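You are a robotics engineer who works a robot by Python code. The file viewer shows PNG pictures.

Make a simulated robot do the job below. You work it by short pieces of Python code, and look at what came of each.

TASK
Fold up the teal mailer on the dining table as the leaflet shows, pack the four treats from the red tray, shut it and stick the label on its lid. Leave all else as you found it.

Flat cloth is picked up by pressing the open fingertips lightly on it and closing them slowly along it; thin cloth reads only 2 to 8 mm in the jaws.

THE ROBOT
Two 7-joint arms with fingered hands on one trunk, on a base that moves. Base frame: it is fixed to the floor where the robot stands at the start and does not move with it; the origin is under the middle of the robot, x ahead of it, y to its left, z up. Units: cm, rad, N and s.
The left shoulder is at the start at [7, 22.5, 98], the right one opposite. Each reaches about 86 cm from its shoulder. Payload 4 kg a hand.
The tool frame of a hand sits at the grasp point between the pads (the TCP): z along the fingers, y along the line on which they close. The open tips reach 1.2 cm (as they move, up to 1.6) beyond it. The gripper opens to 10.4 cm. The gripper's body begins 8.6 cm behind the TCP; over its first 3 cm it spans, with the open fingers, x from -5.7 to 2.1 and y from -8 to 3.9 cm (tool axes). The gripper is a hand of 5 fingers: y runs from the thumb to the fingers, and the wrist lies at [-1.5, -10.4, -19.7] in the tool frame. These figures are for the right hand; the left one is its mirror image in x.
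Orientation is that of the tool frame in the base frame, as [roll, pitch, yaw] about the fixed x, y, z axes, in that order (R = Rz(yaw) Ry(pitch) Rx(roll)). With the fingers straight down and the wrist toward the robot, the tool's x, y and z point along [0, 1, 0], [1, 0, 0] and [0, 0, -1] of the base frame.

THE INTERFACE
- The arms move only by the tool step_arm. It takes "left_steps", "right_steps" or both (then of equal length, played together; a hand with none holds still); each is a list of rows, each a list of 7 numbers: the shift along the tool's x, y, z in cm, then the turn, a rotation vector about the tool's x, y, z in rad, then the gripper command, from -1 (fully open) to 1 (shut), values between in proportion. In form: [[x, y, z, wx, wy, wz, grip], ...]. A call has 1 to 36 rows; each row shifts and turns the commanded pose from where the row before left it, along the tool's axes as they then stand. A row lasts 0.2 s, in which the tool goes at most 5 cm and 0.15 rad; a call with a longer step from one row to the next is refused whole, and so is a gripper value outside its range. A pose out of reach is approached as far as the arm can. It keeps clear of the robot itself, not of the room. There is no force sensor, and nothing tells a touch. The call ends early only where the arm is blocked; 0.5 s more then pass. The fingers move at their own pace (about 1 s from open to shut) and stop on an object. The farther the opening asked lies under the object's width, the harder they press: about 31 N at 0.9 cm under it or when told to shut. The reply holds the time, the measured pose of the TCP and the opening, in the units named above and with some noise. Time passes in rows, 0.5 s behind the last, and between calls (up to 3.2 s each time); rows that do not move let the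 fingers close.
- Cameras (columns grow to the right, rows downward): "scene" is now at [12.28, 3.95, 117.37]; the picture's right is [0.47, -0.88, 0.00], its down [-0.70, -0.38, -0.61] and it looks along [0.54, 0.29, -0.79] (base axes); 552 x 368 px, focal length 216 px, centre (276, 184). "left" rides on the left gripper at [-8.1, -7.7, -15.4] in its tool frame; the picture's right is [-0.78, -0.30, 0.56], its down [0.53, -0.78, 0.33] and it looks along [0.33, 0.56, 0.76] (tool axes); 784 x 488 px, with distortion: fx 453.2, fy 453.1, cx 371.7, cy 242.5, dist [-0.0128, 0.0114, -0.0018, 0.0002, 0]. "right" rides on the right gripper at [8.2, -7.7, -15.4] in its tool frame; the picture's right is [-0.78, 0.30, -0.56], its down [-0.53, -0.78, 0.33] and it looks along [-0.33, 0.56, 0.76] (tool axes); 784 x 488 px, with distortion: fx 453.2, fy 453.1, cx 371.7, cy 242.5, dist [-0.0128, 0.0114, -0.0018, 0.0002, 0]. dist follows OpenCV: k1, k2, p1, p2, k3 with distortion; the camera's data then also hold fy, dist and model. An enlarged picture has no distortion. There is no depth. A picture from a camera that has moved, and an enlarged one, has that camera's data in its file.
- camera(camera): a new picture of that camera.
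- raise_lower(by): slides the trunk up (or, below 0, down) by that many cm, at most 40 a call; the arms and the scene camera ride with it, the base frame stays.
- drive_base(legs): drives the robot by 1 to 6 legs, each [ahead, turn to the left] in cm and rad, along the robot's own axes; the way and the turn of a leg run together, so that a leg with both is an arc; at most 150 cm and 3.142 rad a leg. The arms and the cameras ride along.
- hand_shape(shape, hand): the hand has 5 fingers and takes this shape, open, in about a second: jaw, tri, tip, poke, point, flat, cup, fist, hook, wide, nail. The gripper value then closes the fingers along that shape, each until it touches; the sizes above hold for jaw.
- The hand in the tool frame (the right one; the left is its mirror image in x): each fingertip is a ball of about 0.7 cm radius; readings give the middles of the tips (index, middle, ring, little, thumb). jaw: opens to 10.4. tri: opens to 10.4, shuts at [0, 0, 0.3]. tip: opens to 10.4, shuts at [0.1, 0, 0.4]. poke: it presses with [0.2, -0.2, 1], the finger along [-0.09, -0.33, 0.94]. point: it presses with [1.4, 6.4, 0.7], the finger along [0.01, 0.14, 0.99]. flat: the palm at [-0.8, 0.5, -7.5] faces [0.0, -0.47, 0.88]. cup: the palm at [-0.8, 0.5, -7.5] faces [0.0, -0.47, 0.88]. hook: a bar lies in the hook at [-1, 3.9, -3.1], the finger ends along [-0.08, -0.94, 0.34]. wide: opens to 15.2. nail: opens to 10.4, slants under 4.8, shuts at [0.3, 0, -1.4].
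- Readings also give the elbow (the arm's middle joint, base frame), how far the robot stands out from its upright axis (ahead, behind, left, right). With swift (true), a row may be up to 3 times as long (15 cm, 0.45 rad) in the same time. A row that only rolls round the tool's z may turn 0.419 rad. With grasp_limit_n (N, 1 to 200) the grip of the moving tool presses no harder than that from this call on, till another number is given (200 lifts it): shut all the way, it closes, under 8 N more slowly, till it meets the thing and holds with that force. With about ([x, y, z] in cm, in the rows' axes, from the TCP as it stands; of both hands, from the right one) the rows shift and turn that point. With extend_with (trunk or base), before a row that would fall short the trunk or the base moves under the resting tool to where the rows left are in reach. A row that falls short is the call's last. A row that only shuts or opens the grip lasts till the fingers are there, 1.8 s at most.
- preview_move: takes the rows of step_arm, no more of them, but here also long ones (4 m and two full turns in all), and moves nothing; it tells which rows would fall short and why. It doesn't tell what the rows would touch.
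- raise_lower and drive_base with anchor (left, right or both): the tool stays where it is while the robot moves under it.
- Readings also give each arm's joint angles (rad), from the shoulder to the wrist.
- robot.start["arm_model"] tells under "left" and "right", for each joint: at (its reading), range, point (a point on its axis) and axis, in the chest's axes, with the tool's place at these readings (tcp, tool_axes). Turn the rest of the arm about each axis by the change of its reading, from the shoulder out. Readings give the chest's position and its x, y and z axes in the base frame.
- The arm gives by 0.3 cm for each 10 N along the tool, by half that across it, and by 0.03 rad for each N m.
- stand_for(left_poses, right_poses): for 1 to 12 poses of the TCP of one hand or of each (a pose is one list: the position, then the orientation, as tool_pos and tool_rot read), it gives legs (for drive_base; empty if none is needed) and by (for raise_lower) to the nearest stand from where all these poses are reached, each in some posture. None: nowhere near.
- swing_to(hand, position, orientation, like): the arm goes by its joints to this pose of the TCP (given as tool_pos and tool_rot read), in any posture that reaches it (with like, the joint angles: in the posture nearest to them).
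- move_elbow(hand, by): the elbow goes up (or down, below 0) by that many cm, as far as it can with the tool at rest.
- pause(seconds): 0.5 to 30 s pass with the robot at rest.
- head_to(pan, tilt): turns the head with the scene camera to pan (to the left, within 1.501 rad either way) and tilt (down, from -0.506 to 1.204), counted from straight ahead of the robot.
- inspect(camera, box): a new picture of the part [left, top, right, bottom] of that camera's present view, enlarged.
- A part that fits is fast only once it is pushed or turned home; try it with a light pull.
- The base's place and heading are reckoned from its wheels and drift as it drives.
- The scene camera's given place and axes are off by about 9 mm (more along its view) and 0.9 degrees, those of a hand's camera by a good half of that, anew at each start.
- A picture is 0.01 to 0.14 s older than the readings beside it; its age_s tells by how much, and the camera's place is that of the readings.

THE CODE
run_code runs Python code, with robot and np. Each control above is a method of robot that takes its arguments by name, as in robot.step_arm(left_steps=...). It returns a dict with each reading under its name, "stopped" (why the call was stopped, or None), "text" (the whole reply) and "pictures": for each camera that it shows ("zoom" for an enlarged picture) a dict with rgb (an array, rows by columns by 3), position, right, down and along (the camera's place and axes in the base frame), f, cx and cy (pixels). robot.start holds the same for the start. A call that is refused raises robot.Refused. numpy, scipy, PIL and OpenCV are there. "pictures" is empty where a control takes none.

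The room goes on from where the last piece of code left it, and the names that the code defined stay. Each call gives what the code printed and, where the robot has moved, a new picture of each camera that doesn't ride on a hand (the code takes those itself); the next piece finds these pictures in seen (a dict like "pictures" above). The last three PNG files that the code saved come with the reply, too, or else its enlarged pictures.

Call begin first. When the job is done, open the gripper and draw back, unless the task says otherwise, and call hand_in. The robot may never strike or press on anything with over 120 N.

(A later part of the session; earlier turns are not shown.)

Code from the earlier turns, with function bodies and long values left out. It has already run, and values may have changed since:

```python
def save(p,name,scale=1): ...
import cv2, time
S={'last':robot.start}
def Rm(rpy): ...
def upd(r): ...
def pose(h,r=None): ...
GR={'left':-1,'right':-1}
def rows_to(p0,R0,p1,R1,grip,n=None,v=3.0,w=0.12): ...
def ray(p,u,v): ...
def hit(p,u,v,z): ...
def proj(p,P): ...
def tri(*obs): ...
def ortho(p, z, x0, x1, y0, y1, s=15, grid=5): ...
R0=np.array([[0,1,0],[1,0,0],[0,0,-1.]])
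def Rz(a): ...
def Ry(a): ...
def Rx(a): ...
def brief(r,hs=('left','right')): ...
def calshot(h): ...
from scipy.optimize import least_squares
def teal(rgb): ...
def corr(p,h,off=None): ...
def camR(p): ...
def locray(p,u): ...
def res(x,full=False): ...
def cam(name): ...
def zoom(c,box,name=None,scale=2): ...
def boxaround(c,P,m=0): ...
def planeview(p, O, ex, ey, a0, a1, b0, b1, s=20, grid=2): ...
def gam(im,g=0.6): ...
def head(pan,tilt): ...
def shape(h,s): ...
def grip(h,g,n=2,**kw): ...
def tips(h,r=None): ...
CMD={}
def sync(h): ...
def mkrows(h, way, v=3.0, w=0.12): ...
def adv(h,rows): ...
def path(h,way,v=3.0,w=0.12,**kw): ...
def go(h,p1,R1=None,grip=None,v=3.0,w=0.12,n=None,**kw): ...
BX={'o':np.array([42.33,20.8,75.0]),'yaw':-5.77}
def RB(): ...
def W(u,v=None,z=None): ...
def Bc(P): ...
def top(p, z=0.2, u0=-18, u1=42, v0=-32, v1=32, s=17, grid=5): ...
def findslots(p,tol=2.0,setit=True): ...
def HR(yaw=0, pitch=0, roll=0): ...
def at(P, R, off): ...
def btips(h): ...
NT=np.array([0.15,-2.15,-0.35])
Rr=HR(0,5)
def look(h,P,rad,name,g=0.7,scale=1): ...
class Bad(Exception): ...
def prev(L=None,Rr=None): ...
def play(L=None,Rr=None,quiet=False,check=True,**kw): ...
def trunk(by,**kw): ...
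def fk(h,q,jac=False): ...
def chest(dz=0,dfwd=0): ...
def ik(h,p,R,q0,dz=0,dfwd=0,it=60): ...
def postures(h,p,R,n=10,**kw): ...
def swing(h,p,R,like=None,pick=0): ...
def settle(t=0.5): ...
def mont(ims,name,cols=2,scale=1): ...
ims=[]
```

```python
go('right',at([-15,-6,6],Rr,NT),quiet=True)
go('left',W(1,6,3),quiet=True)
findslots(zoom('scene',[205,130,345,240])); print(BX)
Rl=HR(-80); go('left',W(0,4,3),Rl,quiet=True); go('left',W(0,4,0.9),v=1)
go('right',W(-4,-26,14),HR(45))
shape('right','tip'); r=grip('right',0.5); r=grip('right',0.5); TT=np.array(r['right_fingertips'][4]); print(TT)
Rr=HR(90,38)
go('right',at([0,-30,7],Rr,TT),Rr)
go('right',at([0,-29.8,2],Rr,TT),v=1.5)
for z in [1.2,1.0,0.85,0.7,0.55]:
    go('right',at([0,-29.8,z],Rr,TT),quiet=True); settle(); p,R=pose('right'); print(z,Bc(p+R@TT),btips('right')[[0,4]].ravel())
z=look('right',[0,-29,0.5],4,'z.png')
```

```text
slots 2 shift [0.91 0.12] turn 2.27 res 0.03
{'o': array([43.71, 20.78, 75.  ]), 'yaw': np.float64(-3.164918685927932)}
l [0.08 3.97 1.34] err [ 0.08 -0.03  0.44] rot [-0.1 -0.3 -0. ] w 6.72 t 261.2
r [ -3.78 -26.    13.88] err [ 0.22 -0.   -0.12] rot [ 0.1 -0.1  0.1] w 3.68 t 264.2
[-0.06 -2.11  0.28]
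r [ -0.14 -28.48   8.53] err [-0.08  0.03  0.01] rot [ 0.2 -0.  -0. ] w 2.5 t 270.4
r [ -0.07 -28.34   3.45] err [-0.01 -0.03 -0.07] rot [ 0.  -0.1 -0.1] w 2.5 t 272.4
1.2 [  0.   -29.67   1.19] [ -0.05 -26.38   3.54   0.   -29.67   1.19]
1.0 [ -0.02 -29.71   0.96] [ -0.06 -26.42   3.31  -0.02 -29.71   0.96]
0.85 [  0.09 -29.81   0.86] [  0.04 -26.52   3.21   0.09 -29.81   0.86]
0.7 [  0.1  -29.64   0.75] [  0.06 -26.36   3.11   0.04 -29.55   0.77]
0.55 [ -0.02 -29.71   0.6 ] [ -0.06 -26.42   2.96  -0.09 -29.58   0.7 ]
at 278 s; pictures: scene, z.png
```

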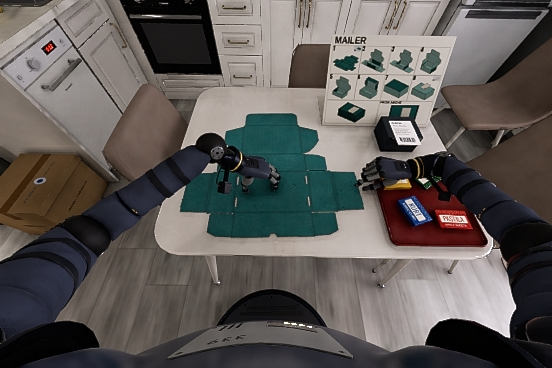

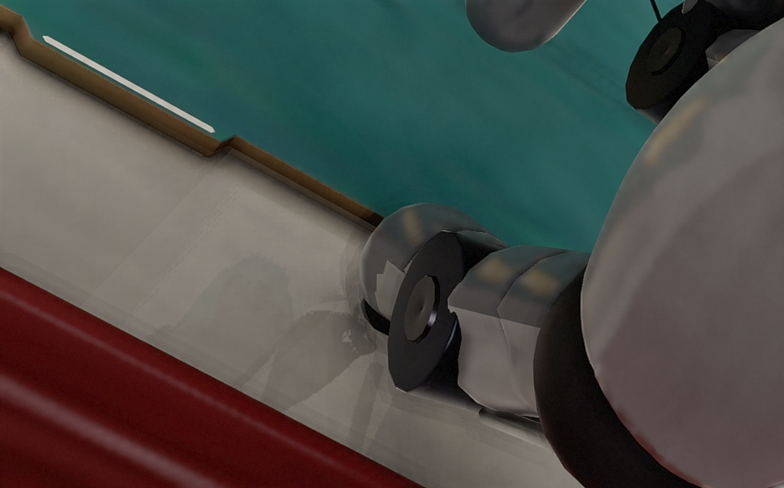

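```python
R1=HR(90,12)
path('right',[(at([0,-29.8,1.5],Rr,TT),Rr),(at([0,-29.8,1.5],R1,TT),R1)],w=0.1,quiet=True)
go('right',at([0,-29.6,0.72],R1,TT),v=0.4,quiet=True)
ims=[]
def rep(h,off,tag=''):
    settle(); p,R=pose(h); print(tag,'cmd',Bc(CMD[h][0]+CMD[h][1]@off),'is',Bc(p+R@off),'tips',btips(h)[[0,4]].ravel())
go('right',at([0,-28.5,0.72],R1,TT),v=0.2,quiet=True); rep('right',TT)
ims.append(gam(look('right',[0,-28.5,0.5],3.5,None)['rgb']))
for pit,v,z in [(22,-28.45,0.8),(32,-28.4,0.95),(38,-28.3,1.5)]:
    R1=HR(90,pit); go('right',at([0,v,z],R1,TT),R1,n=4,quiet=True); rep('right',TT)
    ims.append(gam(look('right',[0,-28.5,0.5],3.5,None)['rgb']))
mont(ims,'c.png',2,0.8)
```

```text
cmd [  0.   -28.5    0.72] is [  0.19 -28.49   0.82] tips [  0.14 -24.5    1.49   0.14 -28.45   0.71]
 cmd [  0.   -28.45   0.8 ] is [  0.06 -28.46   0.97] tips [  0.02 -24.64   2.31  -0.16 -28.4    1.  ]
 cmd [  0.   -28.4    0.95] is [  0.07 -28.34   0.84] tips [  0.02 -24.82   2.83  -0.03 -28.4    0.83]
 cmd [  0.  -28.3   1.5] is [  0.02 -28.29   1.45] tips [ -0.02 -25.     3.79  -0.1  -28.28   1.47]
at 289 s; pictures: scene, c.png
```

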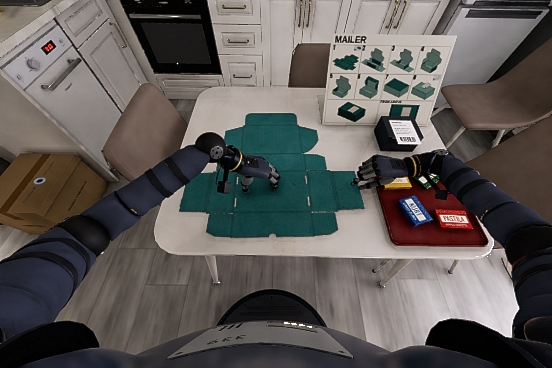

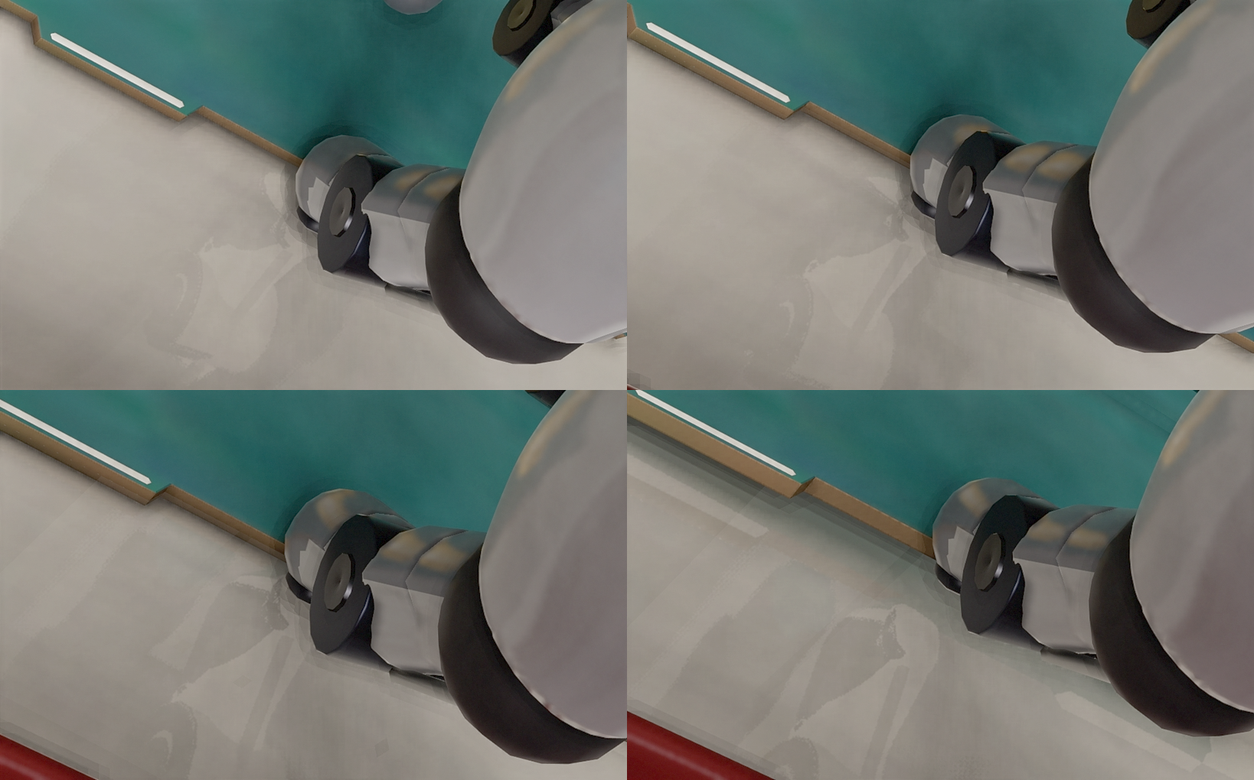

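```python
way=[]
for a in np.arange(6,23,2.):
    R1=HR(90,38); way.append((at([0,-12.15-16.15*np.cos(np.radians(a)),0.15+16.15*np.sin(np.radians(a))],R1,TT),R1,None,1))
path('right',way); rep('right',TT)
z=look('right',Bc(tips('right')[4]),5,'z.png')
z=look('scene',[0,-18,2],14,'z2.png',scale=2)
```

```text
r [  0.02 -25.61   7.78] err [0.08 0.02 0.06] rot [-0.1 -0.2 -0. ] w 2.38 t 291.1
 cmd [  0.   -27.12   6.2 ] is [  0.08 -27.07   6.25] tips [  0.03 -23.77   8.6    0.03 -26.96   6.3 ]
at 292 s; pictures: scene, z.png, z2.png
```

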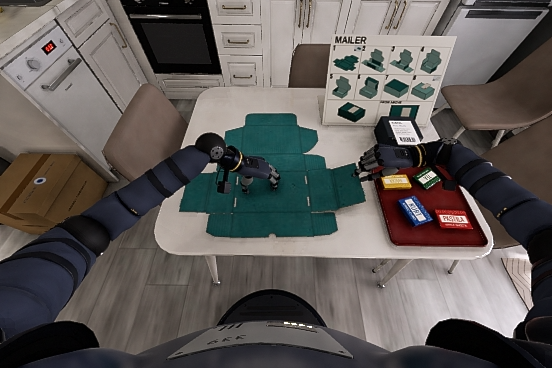

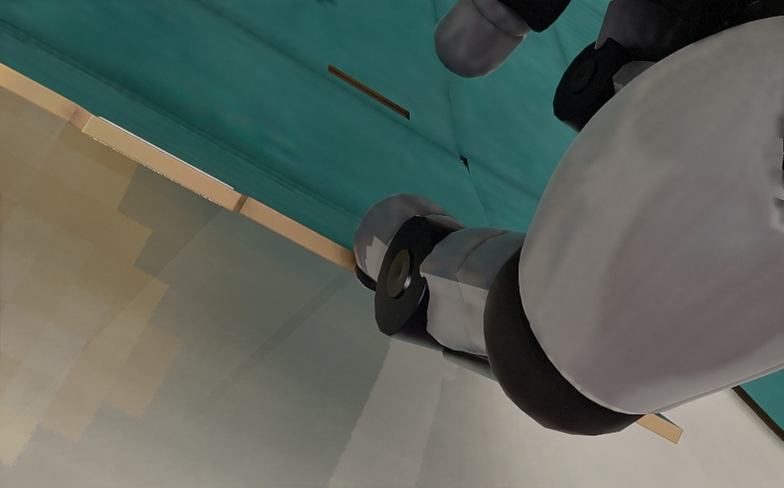

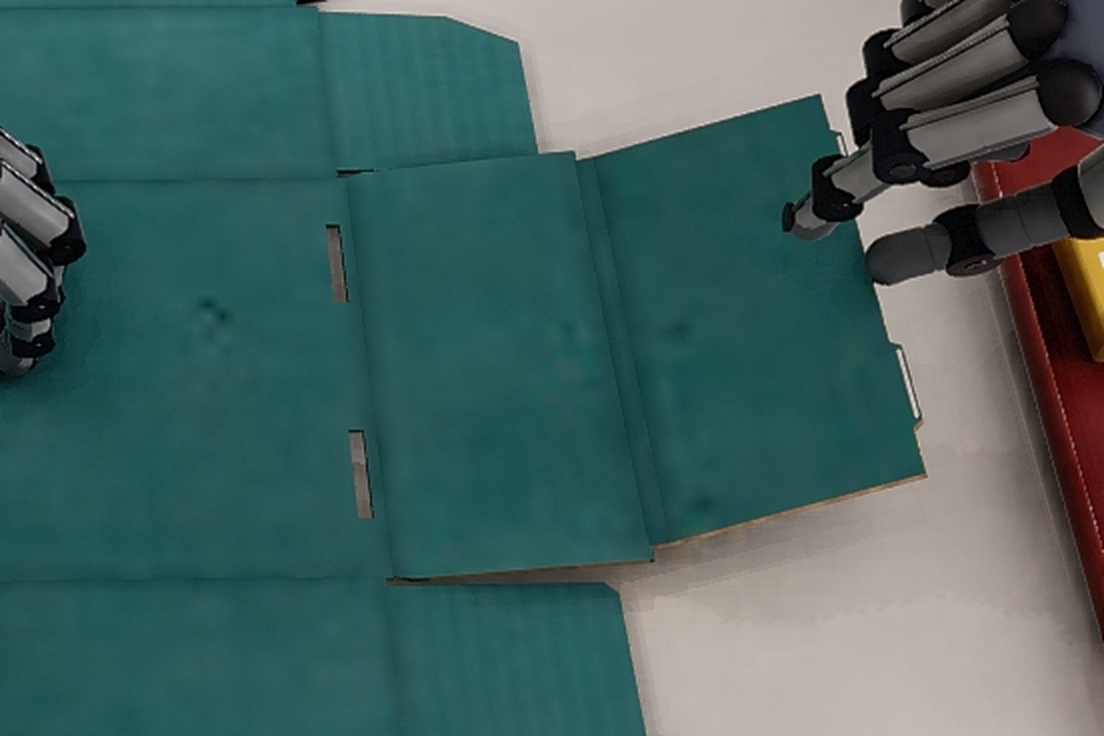

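```python
ZH=0.15
PAN={} # name: (parent, hinge point(u,v), outward dir, polygon)
PAN['base']=(None,None,None,[(-7.65,-12.15),(-7.65,12.15),(7.75,12.15),(7.75,-12.15)])
PAN['F']=('base',(-7.65,0),(-1,0),[(-7.65,-11.8),(-15.4,-11.8),(-15.4,11.8),(-7.65,11.8)])
PAN['B']=('base',(7.75,0),(1,0),[(7.75,-11.8),(15.7,-11.8),(15.7,11.8),(7.75,11.8)])
PAN['lid']=('B',(15.7,0),(1,0),[(15.7,-11),(30.7,-11),(30.7,11),(15.7,11)])
PAN['tuck']=('lid',(30.7,0),(1,0),[(30.7,-10.5),(36,-10.5),(37.4,-9.9),(38,-8.5),(38,8.5),(37.4,9.9),(36,10.5),(30.7,10.5)])
for n,s in (('L',1),('R',-1)):
    m=lambda pts:[(a,s*b) for a,b in pts]
    PAN['eF'+n]=('F',(0,s*11.8),(0,s),m([(-7.95,11.8),(-7.95,19),(-13.6,19),(-14.9,16.5),(-15.2,11.8)]))
    PAN['eB'+n]=('B',(0,s*11.8),(0,s),m([(8.1,11.8),(8.1,19),(13.85,19),(15.1,16.5),(15.4,11.8)]))
    PAN['o'+n]=('base',(0,s*12.15),(0,s),m([(-7.75,12.15),(-7.75,19.95),(7.9,19.95),(7.9,12.15)]))
    PAN['s'+n]=('o'+n,(0,s*19.95),(0,s),m([(-7.35,19.95),(-7.35,20.65),(7.5,20.65),(7.5,19.95)]))
    PAN['i'+n]=('s'+n,(0,s*20.65),(0,s),m([(-7.35,20.65),(-7.05,28.2),(7.2,28.2),(7.5,20.65)]))
    PAN['d'+n]=('lid',(0,s*11),(0,s),m([(15.9,11),(16.3,12.9),(17.5,14.5),(19.5,16.2),(22.2,17.9),(27.6,17.9),(30,11)]))
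ANG={k:0. for k in PAN if k!='base'}
def T(name,A=None):
    A=A or ANG
    par,hp,d,_=PAN[name]
    if par is None:
        R=Rz(A.get('dyaw',0))@Ry(A.get('dp',0))@Rx(A.get('dr',0)); return R,np.array([A.get('du',0),A.get('dv',0),A.get('dz',0)])
    Rp,tp=T(par,A); ax=np.cross([d[0],d[1],0],[0,0,1.]); Q=cv2.Rodrigues(ax*np.radians(A[name]))[0]; c=np.array([hp[0],hp[1],ZH])
    return Rp@Q, Rp@(c-Q@c)+tp
def PP(name,u,v,off=0,A=None):
    R,t=T(name,A); return R@np.array([u,v,ZH+off])+t
def overlay(p,A=None,scale=2,g=0.7,names=None):
    im=cv2.resize(gam(p['rgb'],g),None,fx=scale,fy=scale,interpolation=cv2.INTER_CUBIC)
    for k in (names or PAN):
        uv=(proj(p,W(np.array([PP(k,a,b,0,A) for a,b in PAN[k][3]])))+0.5)*scale-0.5
        if uv.min()>-3000: cv2.polylines(im,[np.round(uv*16).astype(np.int32)],True,(255,200,0),1,cv2.LINE_AA,4)
    return im
def fit(obs,free,setit=True):
    # obs: (pic,scale,panel,u,v,col,row)
    def f(x):
        A=dict(ANG); A.update(zip(free,x))
        return np.r_[np.concatenate([proj(p,W(PP(k,a,b,0,A)))[0]-((np.array([c,r])+0.5)/sc-0.5) for p,sc,k,a,b,c,r in obs]),0.003*(x-x0)]
    x0=np.array([ANG.get(k,0) for k in free],float); s=least_squares(f,x0)
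    print({k:round(float(v),1) for k,v in zip(free,s.x)},'res',np.abs(s.fun).max().round(1))
    if setit: ANG.update(zip(free,s.x))
fit([(z,2,'oR',-7.75,-19.95,653,561),(z,2,'oR',7.9,-19.95,575,152),(z,2,'iR',-7.05,-28.2,927,476),(z,2,'iR',7.2,-28.2,821,95)],['oR','sR','iR'])
go('right',at([0,-31,7],R1,TT),v=1); go('right',at([0,-34,12],R1,TT)); settle(1)
z=look('scene',[0,-18,2],14,None); save(overlay(z),'z2.png')
```

```text
{'oR': 7.2, 'sR': -0.9, 'iR': 24.0} res 1.9
r [ -0.04 -29.45   8.53] err [0.02 0.06 0.01] rot [-0.1 -0.2 -0.1] w 2.54 t 292.9
r [ -0.1  -32.33  13.47] err [-0.04  0.18 -0.05] rot [-0.2 -0.2 -0. ] w 2.54 t 293.8
at 295 s; pictures: scene, z2.png
```

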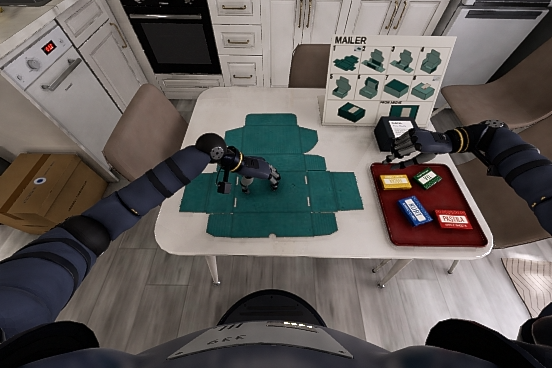

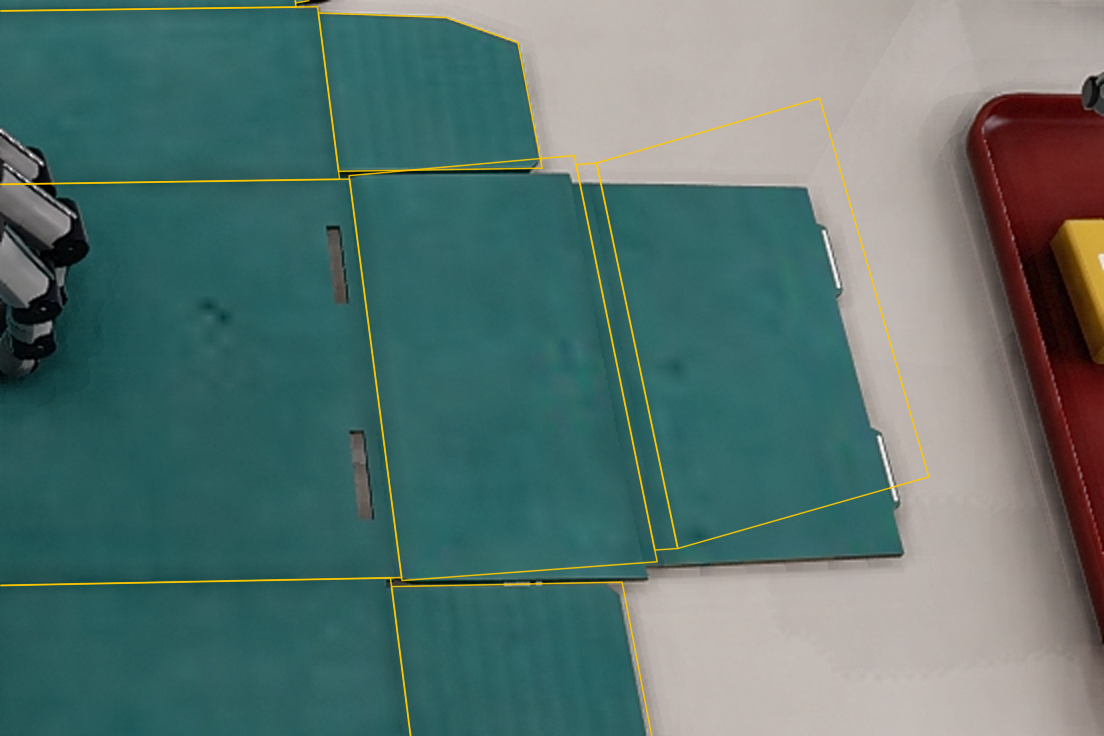

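```python
ANG.update(oR=0,sR=0,iR=0)
def FR(pit,yaw): return RB()@Ry(-pit)@Rz(yaw)@R0
for yaw in (0,30,50):
  for pit in (0,10,25):
    R1=FR(pit,yaw); q,e,m,el=ik('right',at([-16,-4,0.7],R1,TT),R1,[0.497,0.571,-1.499,2.271,-0.202,-1.7,1.499]); print(yaw,pit,q,round(e,2),round(m,2),el)
```

```text
0 0 [ 0.08  0.33 -0.94  2.24 -0.27 -1.64  0.92] 0.0 0.27 [-38.89 -30.45   9.41]
0 10 [-0.13  0.28 -0.88  2.27 -0.55 -1.42  0.83] 0.0 0.25 [-45.67 -28.68   8.88]
0 25 [-0.23  0.36 -0.96  2.23 -0.91 -1.2   1.06] 0.0 0.28 [-48.86 -30.99   9.99]
30 0 [ 0.41  0.62 -1.19  2.27  0.16 -1.34  0.81] 0.0 0.25 [-30.89 -38.88  15.57]
30 10 [ 0.22  0.59 -1.12  2.3  -0.13 -1.27  0.73] 0.0 0.21 [-35.9  -38.22  13.41]
30 25 [-0.    0.59 -1.1   2.29 -0.57 -1.08  0.75] 0.0 0.22 [-41.93 -38.01  12.49]
50 0 [ 0.53  0.7  -1.25  2.24  0.42 -1.12  0.51] 0.0 0.28 [-28.83 -41.07  18.39]
50 10 [ 0.39  0.7  -1.22  2.29  0.15 -1.1   0.49] 0.0 0.22 [-32.08 -41.06  16.7 ]
50 25 [ 0.18  0.69 -1.19  2.31 -0.29 -0.98  0.48] 0.0 0.2 [-37.49 -40.91  14.91]
at 295 s; pictures: none, as the robot has not moved
```

```python
go('left',W(0,4,3),quiet=True); go('left',W(3.5,5,3),quiet=True); go('left',W(3.5,5,0.9),v=1)
R1=FR(8,25)
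path('right',[(at([-6,-22,14],HR(55,20),TT),HR(55,20)),(at([-17,-3,6],R1,TT),R1),(at([-17,-3,1.5],R1,TT),R1)])
findslots(zoom('scene',[205,130,345,240]),setit=False)
go('right',at([-16.8,-3,0.74],R1,TT),v=0.4,quiet=True)
go('right',at([-15.72,-3,0.74],R1,TT),v=0.2,quiet=True); rep('right',TT)
way=[(at([u,-3,z],FR(pit,25),TT),FR(pit,25),None,3) for pit,u,z in [(16,-15.68,0.85),(22,-15.65,1.1),(26,-15.6,1.6),(28,-15.4,2.4)]]
path('right',way); rep('right',TT)
z=look('right',Bc(tips('right')[4]),5,'z.png')
```

```text
l [3.52 4.86 1.32] err [ 0.02 -0.14  0.42] rot [-0.3 -0.3 -0. ] w 6.68 t 297.4
r [-15.12  -1.83   2.15] err [0.05 0.22 0.11] rot [-0.1  0.   0.3] w 2.54 t 301.8
slots 4 shift [0.06 0.17] turn -0.28 res 0.02
 cmd [-15.72  -3.     0.74] is [-15.79  -3.09   0.97] tips [-12.17  -1.32   1.3  -15.84  -3.     0.96]
r [-13.77  -2.02   3.47] err [ 0.09  0.04 -0.06] rot [-0.1 -0.1  0.1] w 2.41 t 307.4
 cmd [-15.4  -3.    2.4] is [-15.29  -2.97   2.33] tips [-11.99  -1.21   3.88 -15.32  -2.87   2.3 ]
at 308 s; pictures: scene, z.png
```

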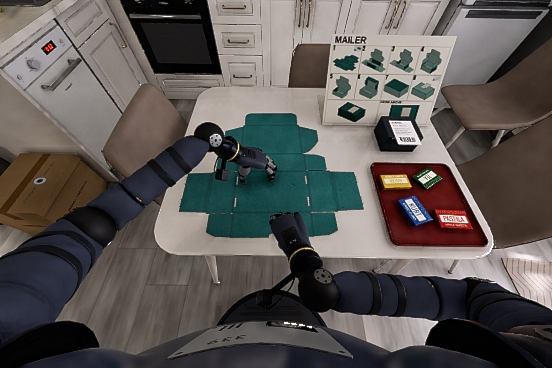

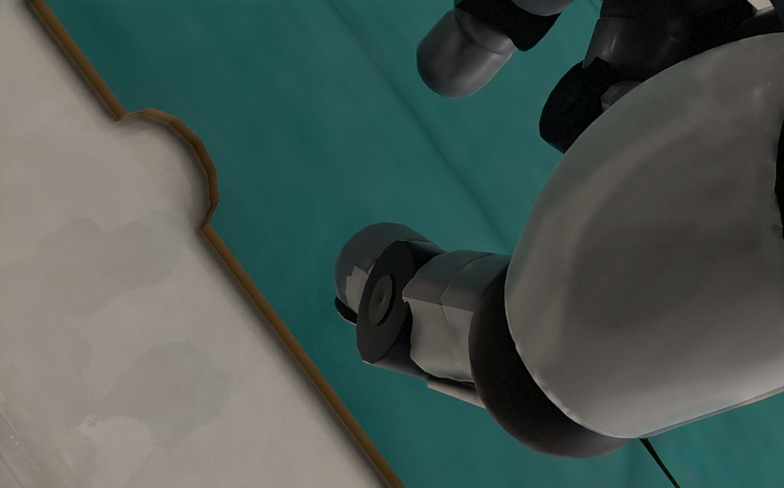

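```python
path('right',[(at([-15,-5,8],FR(15,30),TT),FR(15,30)),(at([-10,-22,12],HR(45,15),TT),HR(45,15))],quiet=True)
go('left',W(3.5,5,3),quiet=True); go('left',W(3.5,3,3),quiet=True); go('left',W(3.5,3,1.2),v=1)
go('left',W(-3.5,3,1.2),v=1)
go('left',W(-3.5,8,8))
BX['o']=W(-7,0,0)
def drive(legs,**kw):
    r=upd(robot.drive_base(legs=legs,**kw)); 
    for h in('left','right'): sync(h)
    print(r['robot x, y, heading'],r['stopped'])
drive([[-6,0]])
go('left',W(3,20,12),quiet=True)
z=zoom('scene',[205,130,345,240]); findslots(z,3); findslots(z)
z=zoom('scene',[160,100,390,260]); save(overlay(z),'z.png')
```

```text
l [3.51 3.01 1.3 ] err [0.01 0.01 0.1 ] rot [-0.1 -0.2 -0.1] w 6.69 t 313.3
l [-3.18  2.91  1.28] err [ 0.32 -0.09  0.08] rot [-0.3 -0.3 -0. ] w 6.71 t 315.2
l [-3.39  8.2   8.04] err [0.11 0.2  0.04] rot [-0.1 -0.1 -0. ] w 6.68 t 316.3
[-10.67, 25.06, -0.073] None
slots 2 shift [-0.96  0.19] turn -0.25 res 0.02
slots 2 shift [0.01 0.  ] turn -0.05 res 0.01
at 319 s; pictures: scene, z.png
```

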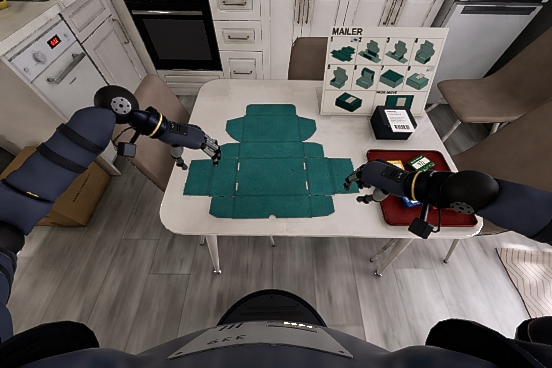

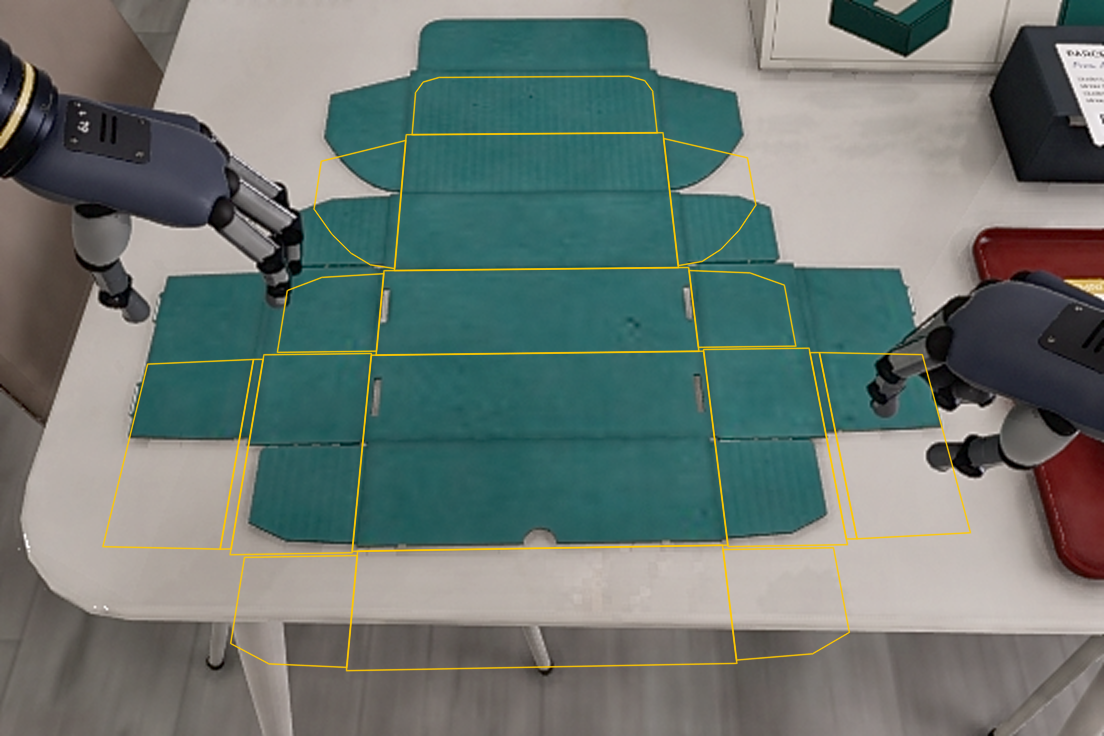

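```python
BX['o']=W(8.08,0,0)
z=zoom('scene',[205,130,345,240]); findslots(z); findslots(z)
def both(wl,wr,v=3.0,w=0.12,**kw):
    # waypoint lists of the same length, played in step
    L=[];Rr_=[]; st={h:(CMD[h][0],CMD[h][1],GR[h]) for h in('left','right')}
    for a,b in zip(wl,wr):
        seg={};n=1
        for h,wp in(('left',a),('right',b)):
            p,R,g=st[h]
            if wp is None: wp=(None,None)
            p1=p if wp[0] is None else np.array(wp[0],float); R1=R if wp[1] is None else wp[1]; g1=wp[2] if len(wp)>2 and wp[2] is not None else g
            seg[h]=(p,R,p1,R1,g1); n=max(n,wp[3] if len(wp)>3 else len(rows_to(p,R,p1,R1,g1,v=v,w=w))); st[h]=(p1,R1,g1)
        L+=rows_to(*seg['left'],n=n); Rr_+=rows_to(*seg['right'],n=n)
    return play(L=L,Rr=Rr_,**kw)
shape('left','poke'); shape('right','poke'); settle()
PK={h:np.array(S['last'][h+'_fingertips'][0]) for h in('left','right')}; print(PK)
HH={'left':1,'right':-1}
def sym(pts,yaw,pit=0,off=None,roll=0,g=None):
    # mirrored waypoints; pts given for the left side (v>0); yaw>0 = pointing inward
    off=off or PK
    out=[]
    for h in('left','right'):
        s=HH[h]; R=HR(-s*yaw,pit,s*roll); out.append([(at([p[0],s*p[1],p[2]],R,off[h]),R,g) for p in pts])
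    return out
both(*sym([(9,24,10),(9,24,2)],30))
both(*sym([(9,24,0.8)],30),v=0.5)
print(btips('left')[0],btips('right')[0])
both(*sym([(0.9,24,0.8)],30),v=0.6)
print(btips('left')[0],btips('right')[0])
both(*sym([(1.5,24,6)],30))
z=zoom('scene',[160,100,390,260]); save(overlay(z),'z.png')
```

```text
slots 4 shift [0.01 0.  ] turn -0.02 res 0.02
slots 4 shift [-0. -0.] turn -0.01 res 0.02
{'left': array([-0.2 ,  0.1 ,  0.24]), 'right': array([ 0.2 , -0.04,  0.29])}
l [ 9.12 24.06  2.16] err [ 0.11 -0.16 -0.08] rot [-0.1 -0.1  0.1] w 0.0 t 326.3
r [  9.02 -24.13   2.11] err [-0.11  0.02 -0.18] rot [-0.  -0.3  0.2] w 0.0 t 326.3
l [ 9.12 24.32  1.07] err [0.1  0.1  0.03] rot [-0.1 -0.1  0.1] w 0.0 t 327.4
r [  9.07 -24.09   0.96] err [-0.06  0.06 -0.13] rot [-0.  -0.3  0.2] w 0.0 t 327.4
[ 9.   24.11  0.83] [  8.9  -23.94   0.58]
l [ 1.12 24.27  0.89] err [ 0.21  0.05 -0.15] rot [-0.1 -0.2  0.1] w 0.0 t 330.7
r [  0.94 -24.23   1.08] err [-0.09 -0.07 -0.01] rot [-0.  -0.3  0.2] w 0.0 t 330.7
[ 1.07 24.11  0.58] [  0.85 -24.06   0.81]
l [ 1.75 24.26  6.11] err [ 0.23  0.04 -0.13] rot [-0.1 -0.1  0.1] w 0.0 t 331.6
r [  1.43 -24.     6.36] err [-0.2   0.16  0.07] rot [-0.  -0.3  0.2] w 0.0 t 331.6
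at 332 s; pictures: scene, z.png
```

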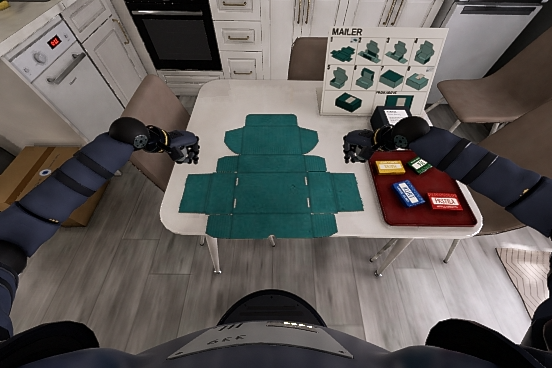

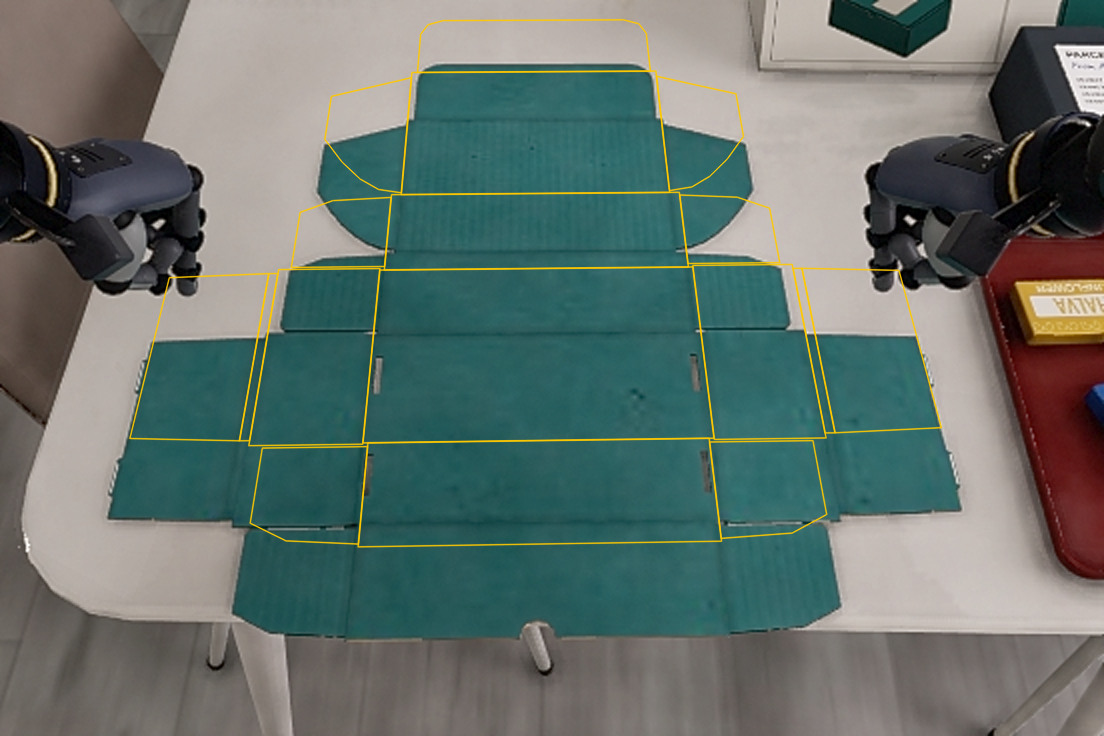

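```python
both(*sym([(2,24,2)],30),quiet=True); both(*sym([(2,24,0.8)],30),v=0.5,quiet=True)
both(*sym([(-1.3,24,0.8)],30),v=0.6,quiet=True)
both(*sym([(-0.7,24,7)],30),quiet=True)
BX['o']=W(-8.5,0,0)
z=zoom('scene',[205,140,345,260]); findslots(z); findslots(z); print(BX)
save(gam(top(zoom('scene',[170,160,380,280]),0.1,-20,10,-32,32,s=16,grid=2)),'z.png')
```

```text
slots 4 shift [-0.21 -0.04] turn 0.58 res 0.01
slots 4 shift [0. 0.] turn 0.04 res 0.02
{'o': array([35.16, 21.42, 75.  ]), 'yaw': np.float64(-2.8809328238627803)}
at 336 s; pictures: scene, z.png
```

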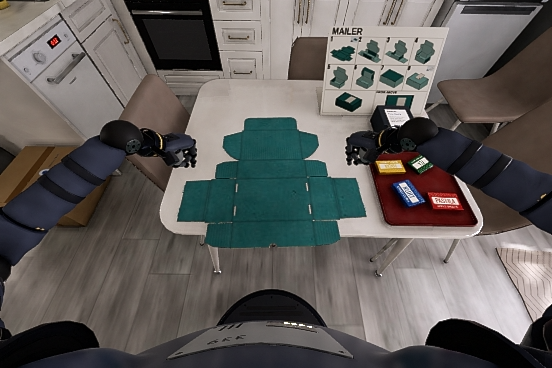

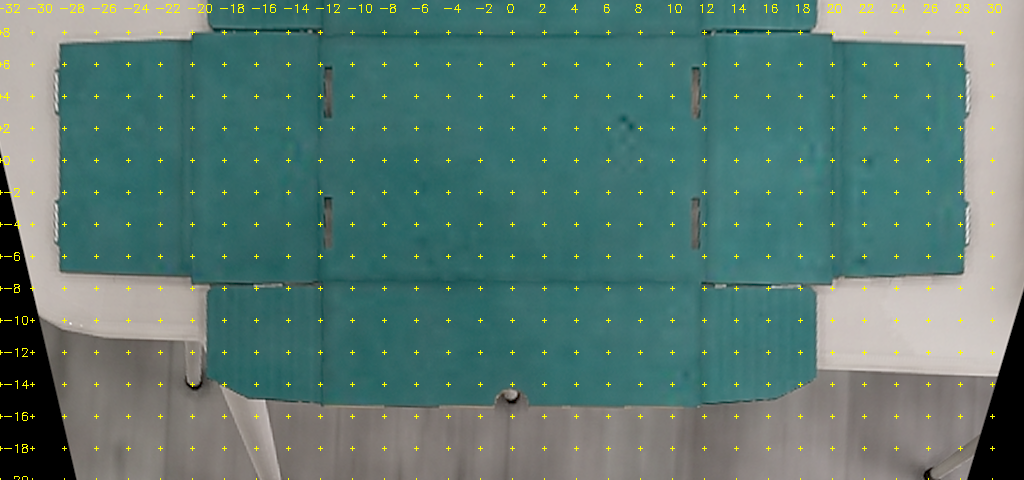

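```python
shape('left','jaw'); shape('right','tip'); grip('right',0.5); 
Rl=HR(-80)
path('left',[(W(3.5,12,8),Rl,-0.3),(W(3.5,5,3),Rl)],quiet=True); go('left',W(3.5,5,1.0),v=1)
R1=FR(30,25)
path('right',[(at([-10,-18,10],HR(35,15),TT),HR(35,15)),(at([-17.3,-3.5,5],R1,TT),R1),(at([-17.3,-3.5,1.5],R1,TT),R1)])
go('right',at([-17,-3.5,-0.3],R1,TT),v=0.6,quiet=True); print(btips('right')[[0,4]])
def Fpt(th,r,n,v):  # point in the front wall's frame, n outward
    a=np.radians(th); return [-7.65-r*np.cos(a)-n*np.sin(a),v,ZH+r*np.sin(a)-n*np.cos(a)]
way=[(at(Fpt(0,8.25,0.45,-3.5),R1,TT),R1,None,3)]
for th,r,n in [(5,8.15,.5),(10,8.05,.55),(18,7.9,.65),(26,7.7,.75),(35,7.4,.85),(45,7.0,.87)]: way.append((at(Fpt(th,r,n,-3.5),R1,TT),R1,None,2))
path('right',way); rep('right',TT)
save(gam(cam('right')['rgb']),'r.png')
```

```text
l [3.5  4.98 1.21] err [-0.   -0.02  0.21] rot [-0.2 -0.2  0. ] w 6.79 t 344.8
Traceback (most recent call last):
  File "code43", line 6, in <module>
    path('right',[(at([-10,-18,10],HR(35,15),TT),HR(35,15)),(at([-17.3,-3.5,5],R1,TT),R1),(at([-17.3,-3.5,1.5],R1,TT),R1)])
    ~~~~^^^^^^^^^^^^^^^^^^^^^^^^^^^^^^^^^^^^^^^^^^^^^^^^^^^^^^^^^^^^^^^^^^^^^^^^^^^^^^^^^^^^^^^^^^^^^^^^^^^^^^^^^^^^^^^^^^^
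  File "code18", line 48, in path
    return play(L=rows,**kw) if h=='left' else play(Rr=rows,**kw)
                                               ~~~~^^^^^^^^^^^^^^
  File "code27", line 16, in play
    if e: raise Bad('preview (chunk %d): %s'%(i,e))
          ^^^^^^^^^^^^^^^^^^^^^^^^^^^^^^^^^^^^^^^^^
Bad: preview (chunk 0): ['right hand would fall short: row 8, 9, 10, 11, 12, 13 (row 8: joint 4 at its end (1 is at the shoulder); short by 1.0 cm and 0.017 rad; another posture of the arm reaches the last pose; with extend_with the robot looks for a place from which the rows are in reach)']
at 345 s; pictures: scene
```

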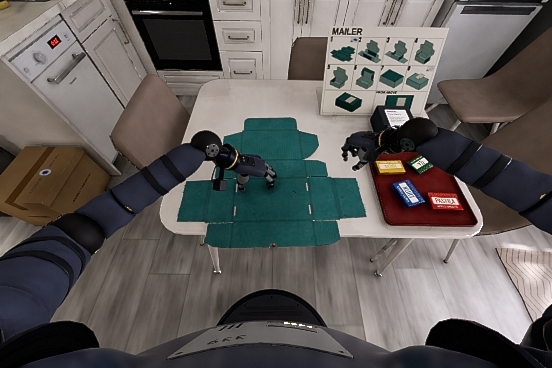

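```python
go('left',W(3.5,16,10),quiet=True)
drive([[-6,0]])
head(0,0.9)
def base_zoom(): return zoom('scene',boxaround('scene',W(np.array([[-9,-15,0],[9,15,0],[-9,15,0],[9,-15,0]])),4))
z=base_zoom(); findslots(z); findslots(z)
path('left',[(W(3.5,12,8),Rl,-0.3),(W(3.5,5,3),Rl)],quiet=True); go('left',W(3.5,5,1.0),v=1)
R1=FR(30,25)
path('right',[(at([-10,-16,7],HR(35,15),TT),HR(35,15)),(at([-17.3,-3.5,4],R1,TT),R1),(at([-17.3,-3.5,1.5],R1,TT),R1)])
go('right',at([-17,-3.5,-0.3],R1,TT),v=0.6,quiet=True); print(btips('right')[[0,4]])
def Fpt(th,r,n,v):  # point in the front wall's frame, n outward
    a=np.radians(th); return [-7.65-r*np.cos(a)-n*np.sin(a),v,ZH+r*np.sin(a)-n*np.cos(a)]
way=[(at(Fpt(0,8.25,0.45,-3.5),R1,TT),R1,None,3)]
for th,r,n in [(5,8.15,.5),(10,8.05,.55),(18,7.9,.65),(26,7.7,.75),(35,7.4,.85),(45,7.0,.87)]: way.append((at(Fpt(th,r,n,-3.5),R1,TT),R1,None,2))
path('right',way); rep('right',TT)
save(gam(cam('right')['rgb']),'r.png')
```

```text
[-16.92, 25.99, -0.075] None
slots 4 shift [0.03 0.01] turn -0.11 res 0.02
slots 4 shift [ 0. -0.] turn 0.04 res 0.03
l [3.46 5.09 1.33] err [-0.04  0.09  0.33] rot [-0.2 -0.2 -0.1] w 6.74 t 351.1
r [-15.8   -2.51   2.9 ] err [0.   0.04 0.21] rot [-0.1  0.1  0. ] w 2.7 t 354.4
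[[-13.73  -1.81   1.43]
 [-16.9   -3.43  -0.24]]
r [-11.69  -2.48   5.69] err [0.03 0.07 0.02] rot [-0.1  0.1  0. ] w 2.73 t 359.1
 cmd [-13.21  -3.5    4.48] is [-13.13  -3.54   4.34] tips [ -9.92  -1.79   6.01 -13.1   -3.41   4.34]
at 360 s; pictures: scene, r.png
```

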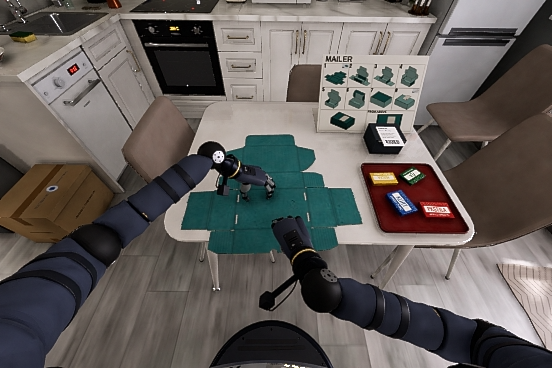

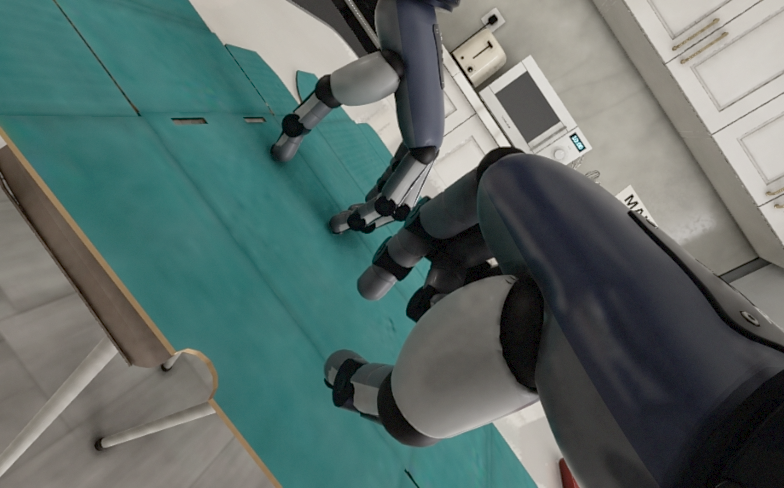

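```python
z=base_zoom(); findslots(z,setit=False)
p=cam('right'); save(overlay(p,scale=1.4),'r.png')
z=look('scene',[-5,0,0],22,None); save(overlay(z),'z.png')
```

```text
slots 4 shift [ 0.05 -0.08] turn 0.34 res 0.02
at 360 s; pictures: r.png, z.png
```

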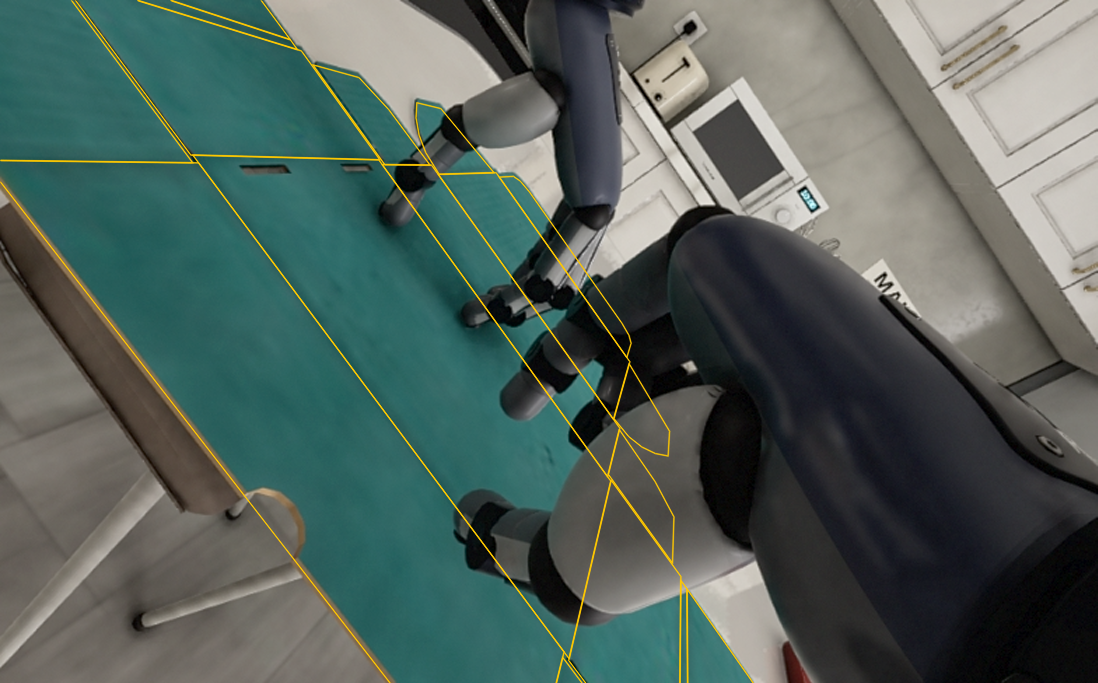

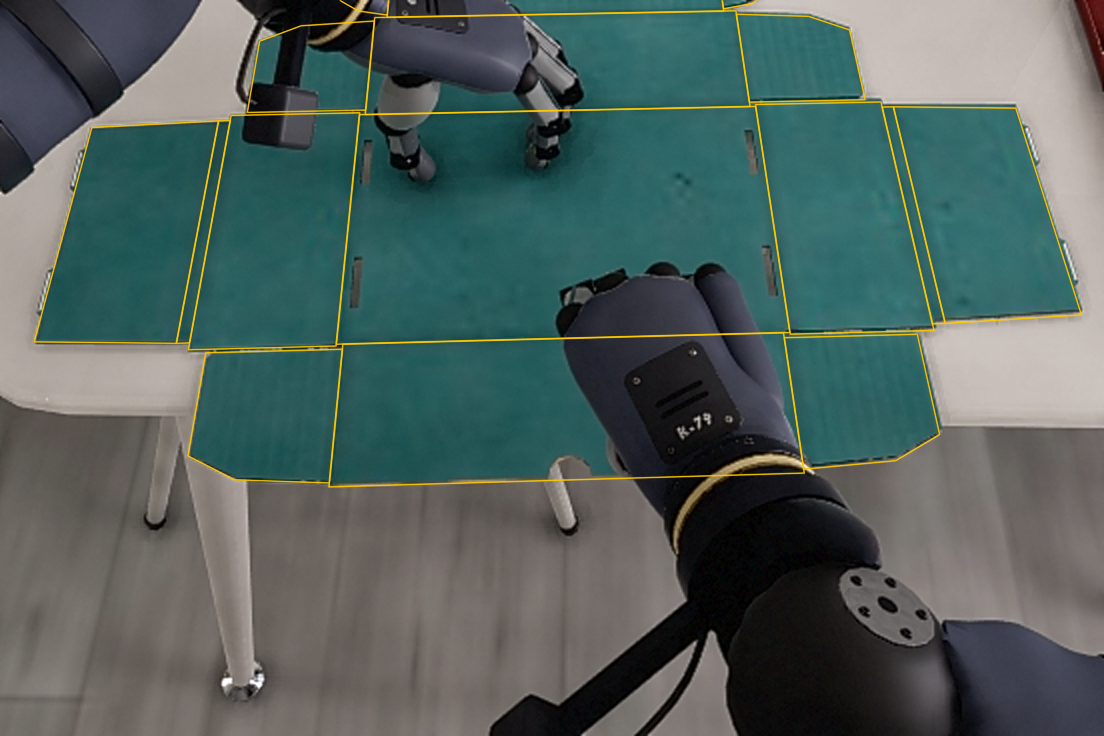

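```python
findslots(base_zoom())
R1=FR(32,20)
go('right',at([-17,-3.5,6],R1,TT),R1,quiet=True)
shape('right','nail'); grip('right',0.3); r=grip('right',0.3); TN=np.array([0.15,-2.6,-1.5]); print(r['right_fingertips'][4])
path('right',[(at([-17.5,-3.5,3],R1,TN),R1)],quiet=True)
go('right',at([-17.0,-3.5,-1.1],R1,TN),v=1,quiet=True); print(btips('right')[[0,4]])
go('right',at([-14.1,-3.5,-1.1],R1,TN),v=0.6,quiet=True); print(btips('right')[[0,4]])
a=gam(cam('right')['rgb'])
way=[]
for th in [0,8,16,24,32,40]: way.append((at(Fpt(th,6.4,0.87,-3.5),R1,TN),R1,None,2))
path('right',way); rep('right',TN)
mont([a,gam(cam('right')['rgb'])],'r.png')
```

```text
slots 4 shift [ 0.05 -0.08] turn 0.35 res 0.02
[0.09, -2.58, -1.53]
[[-12.78  -1.78   1.31]
 [-17.01  -3.53  -1.16]]
[[ -9.82  -1.72   1.26]
 [-14.05  -3.46  -1.21]]
r [-10.33  -2.73   3.48] err [-0.13  0.02 -0.17] rot [ 0.1  0.  -0. ] w 3.69 t 371.2
 cmd [-13.11  -3.5    3.6 ] is [-13.24  -3.46   3.46] tips [ -9.    -1.78   5.99 -13.25  -3.43   3.48]
at 372 s; pictures: scene, r.png
```

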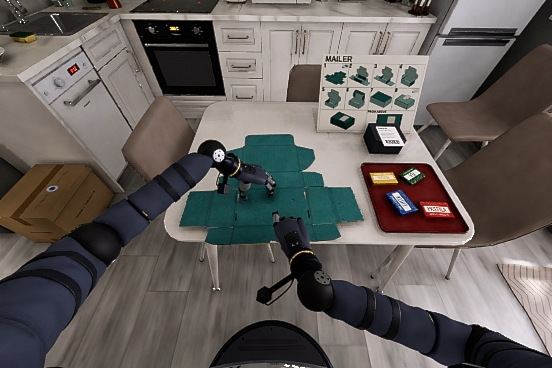

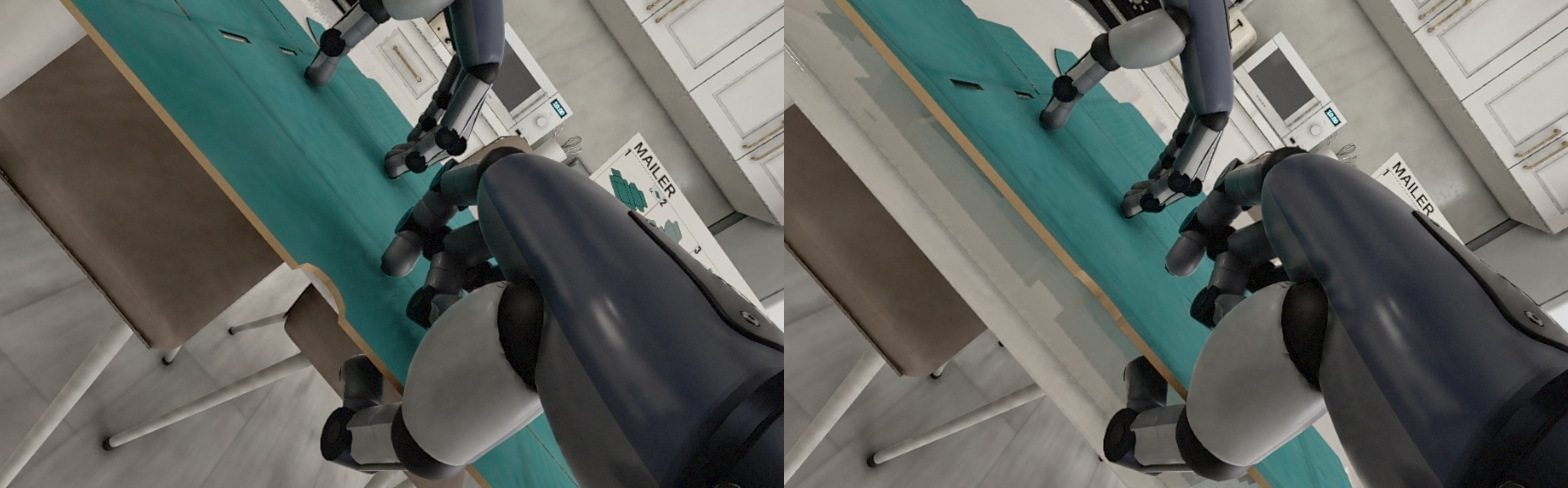

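```python
def Fway(ths,v=-3.5,r=6.4,n=1):
    way=[]
    for th in ths:
        R1=FR(np.interp(th,[40,100,150],[32,10,-10]),20); way.append((at(Fpt(th,r,0.87,v),R1,TN),R1,None,n))
    return way
path('right',Fway([48,56,64,72,80,88,95]))
settle(1)
z=look('scene',[-5,0,3],22,None); ANG['F']=95; a=overlay(z,scale=1.5)
path('right',Fway([88,80,72,64,56,48,40,32]))
settle(1)
z=look('scene',[-5,0,3],22,None); ANG['F']=60; b=overlay(z,scale=1.5)
mont([a,b],'z.png')
```

```text
r [-5.26 -2.65  5.51] err [-0.05  0.1  -0.13] rot [ 0.2 -0.4  0.1] w 3.69 t 373.4
r [-10.69  -2.63   2.8 ] err [-0.06  0.12 -0.05] rot [0.1 0.1 0.1] w 3.63 t 376.5
at 377 s; pictures: scene, z.png
```

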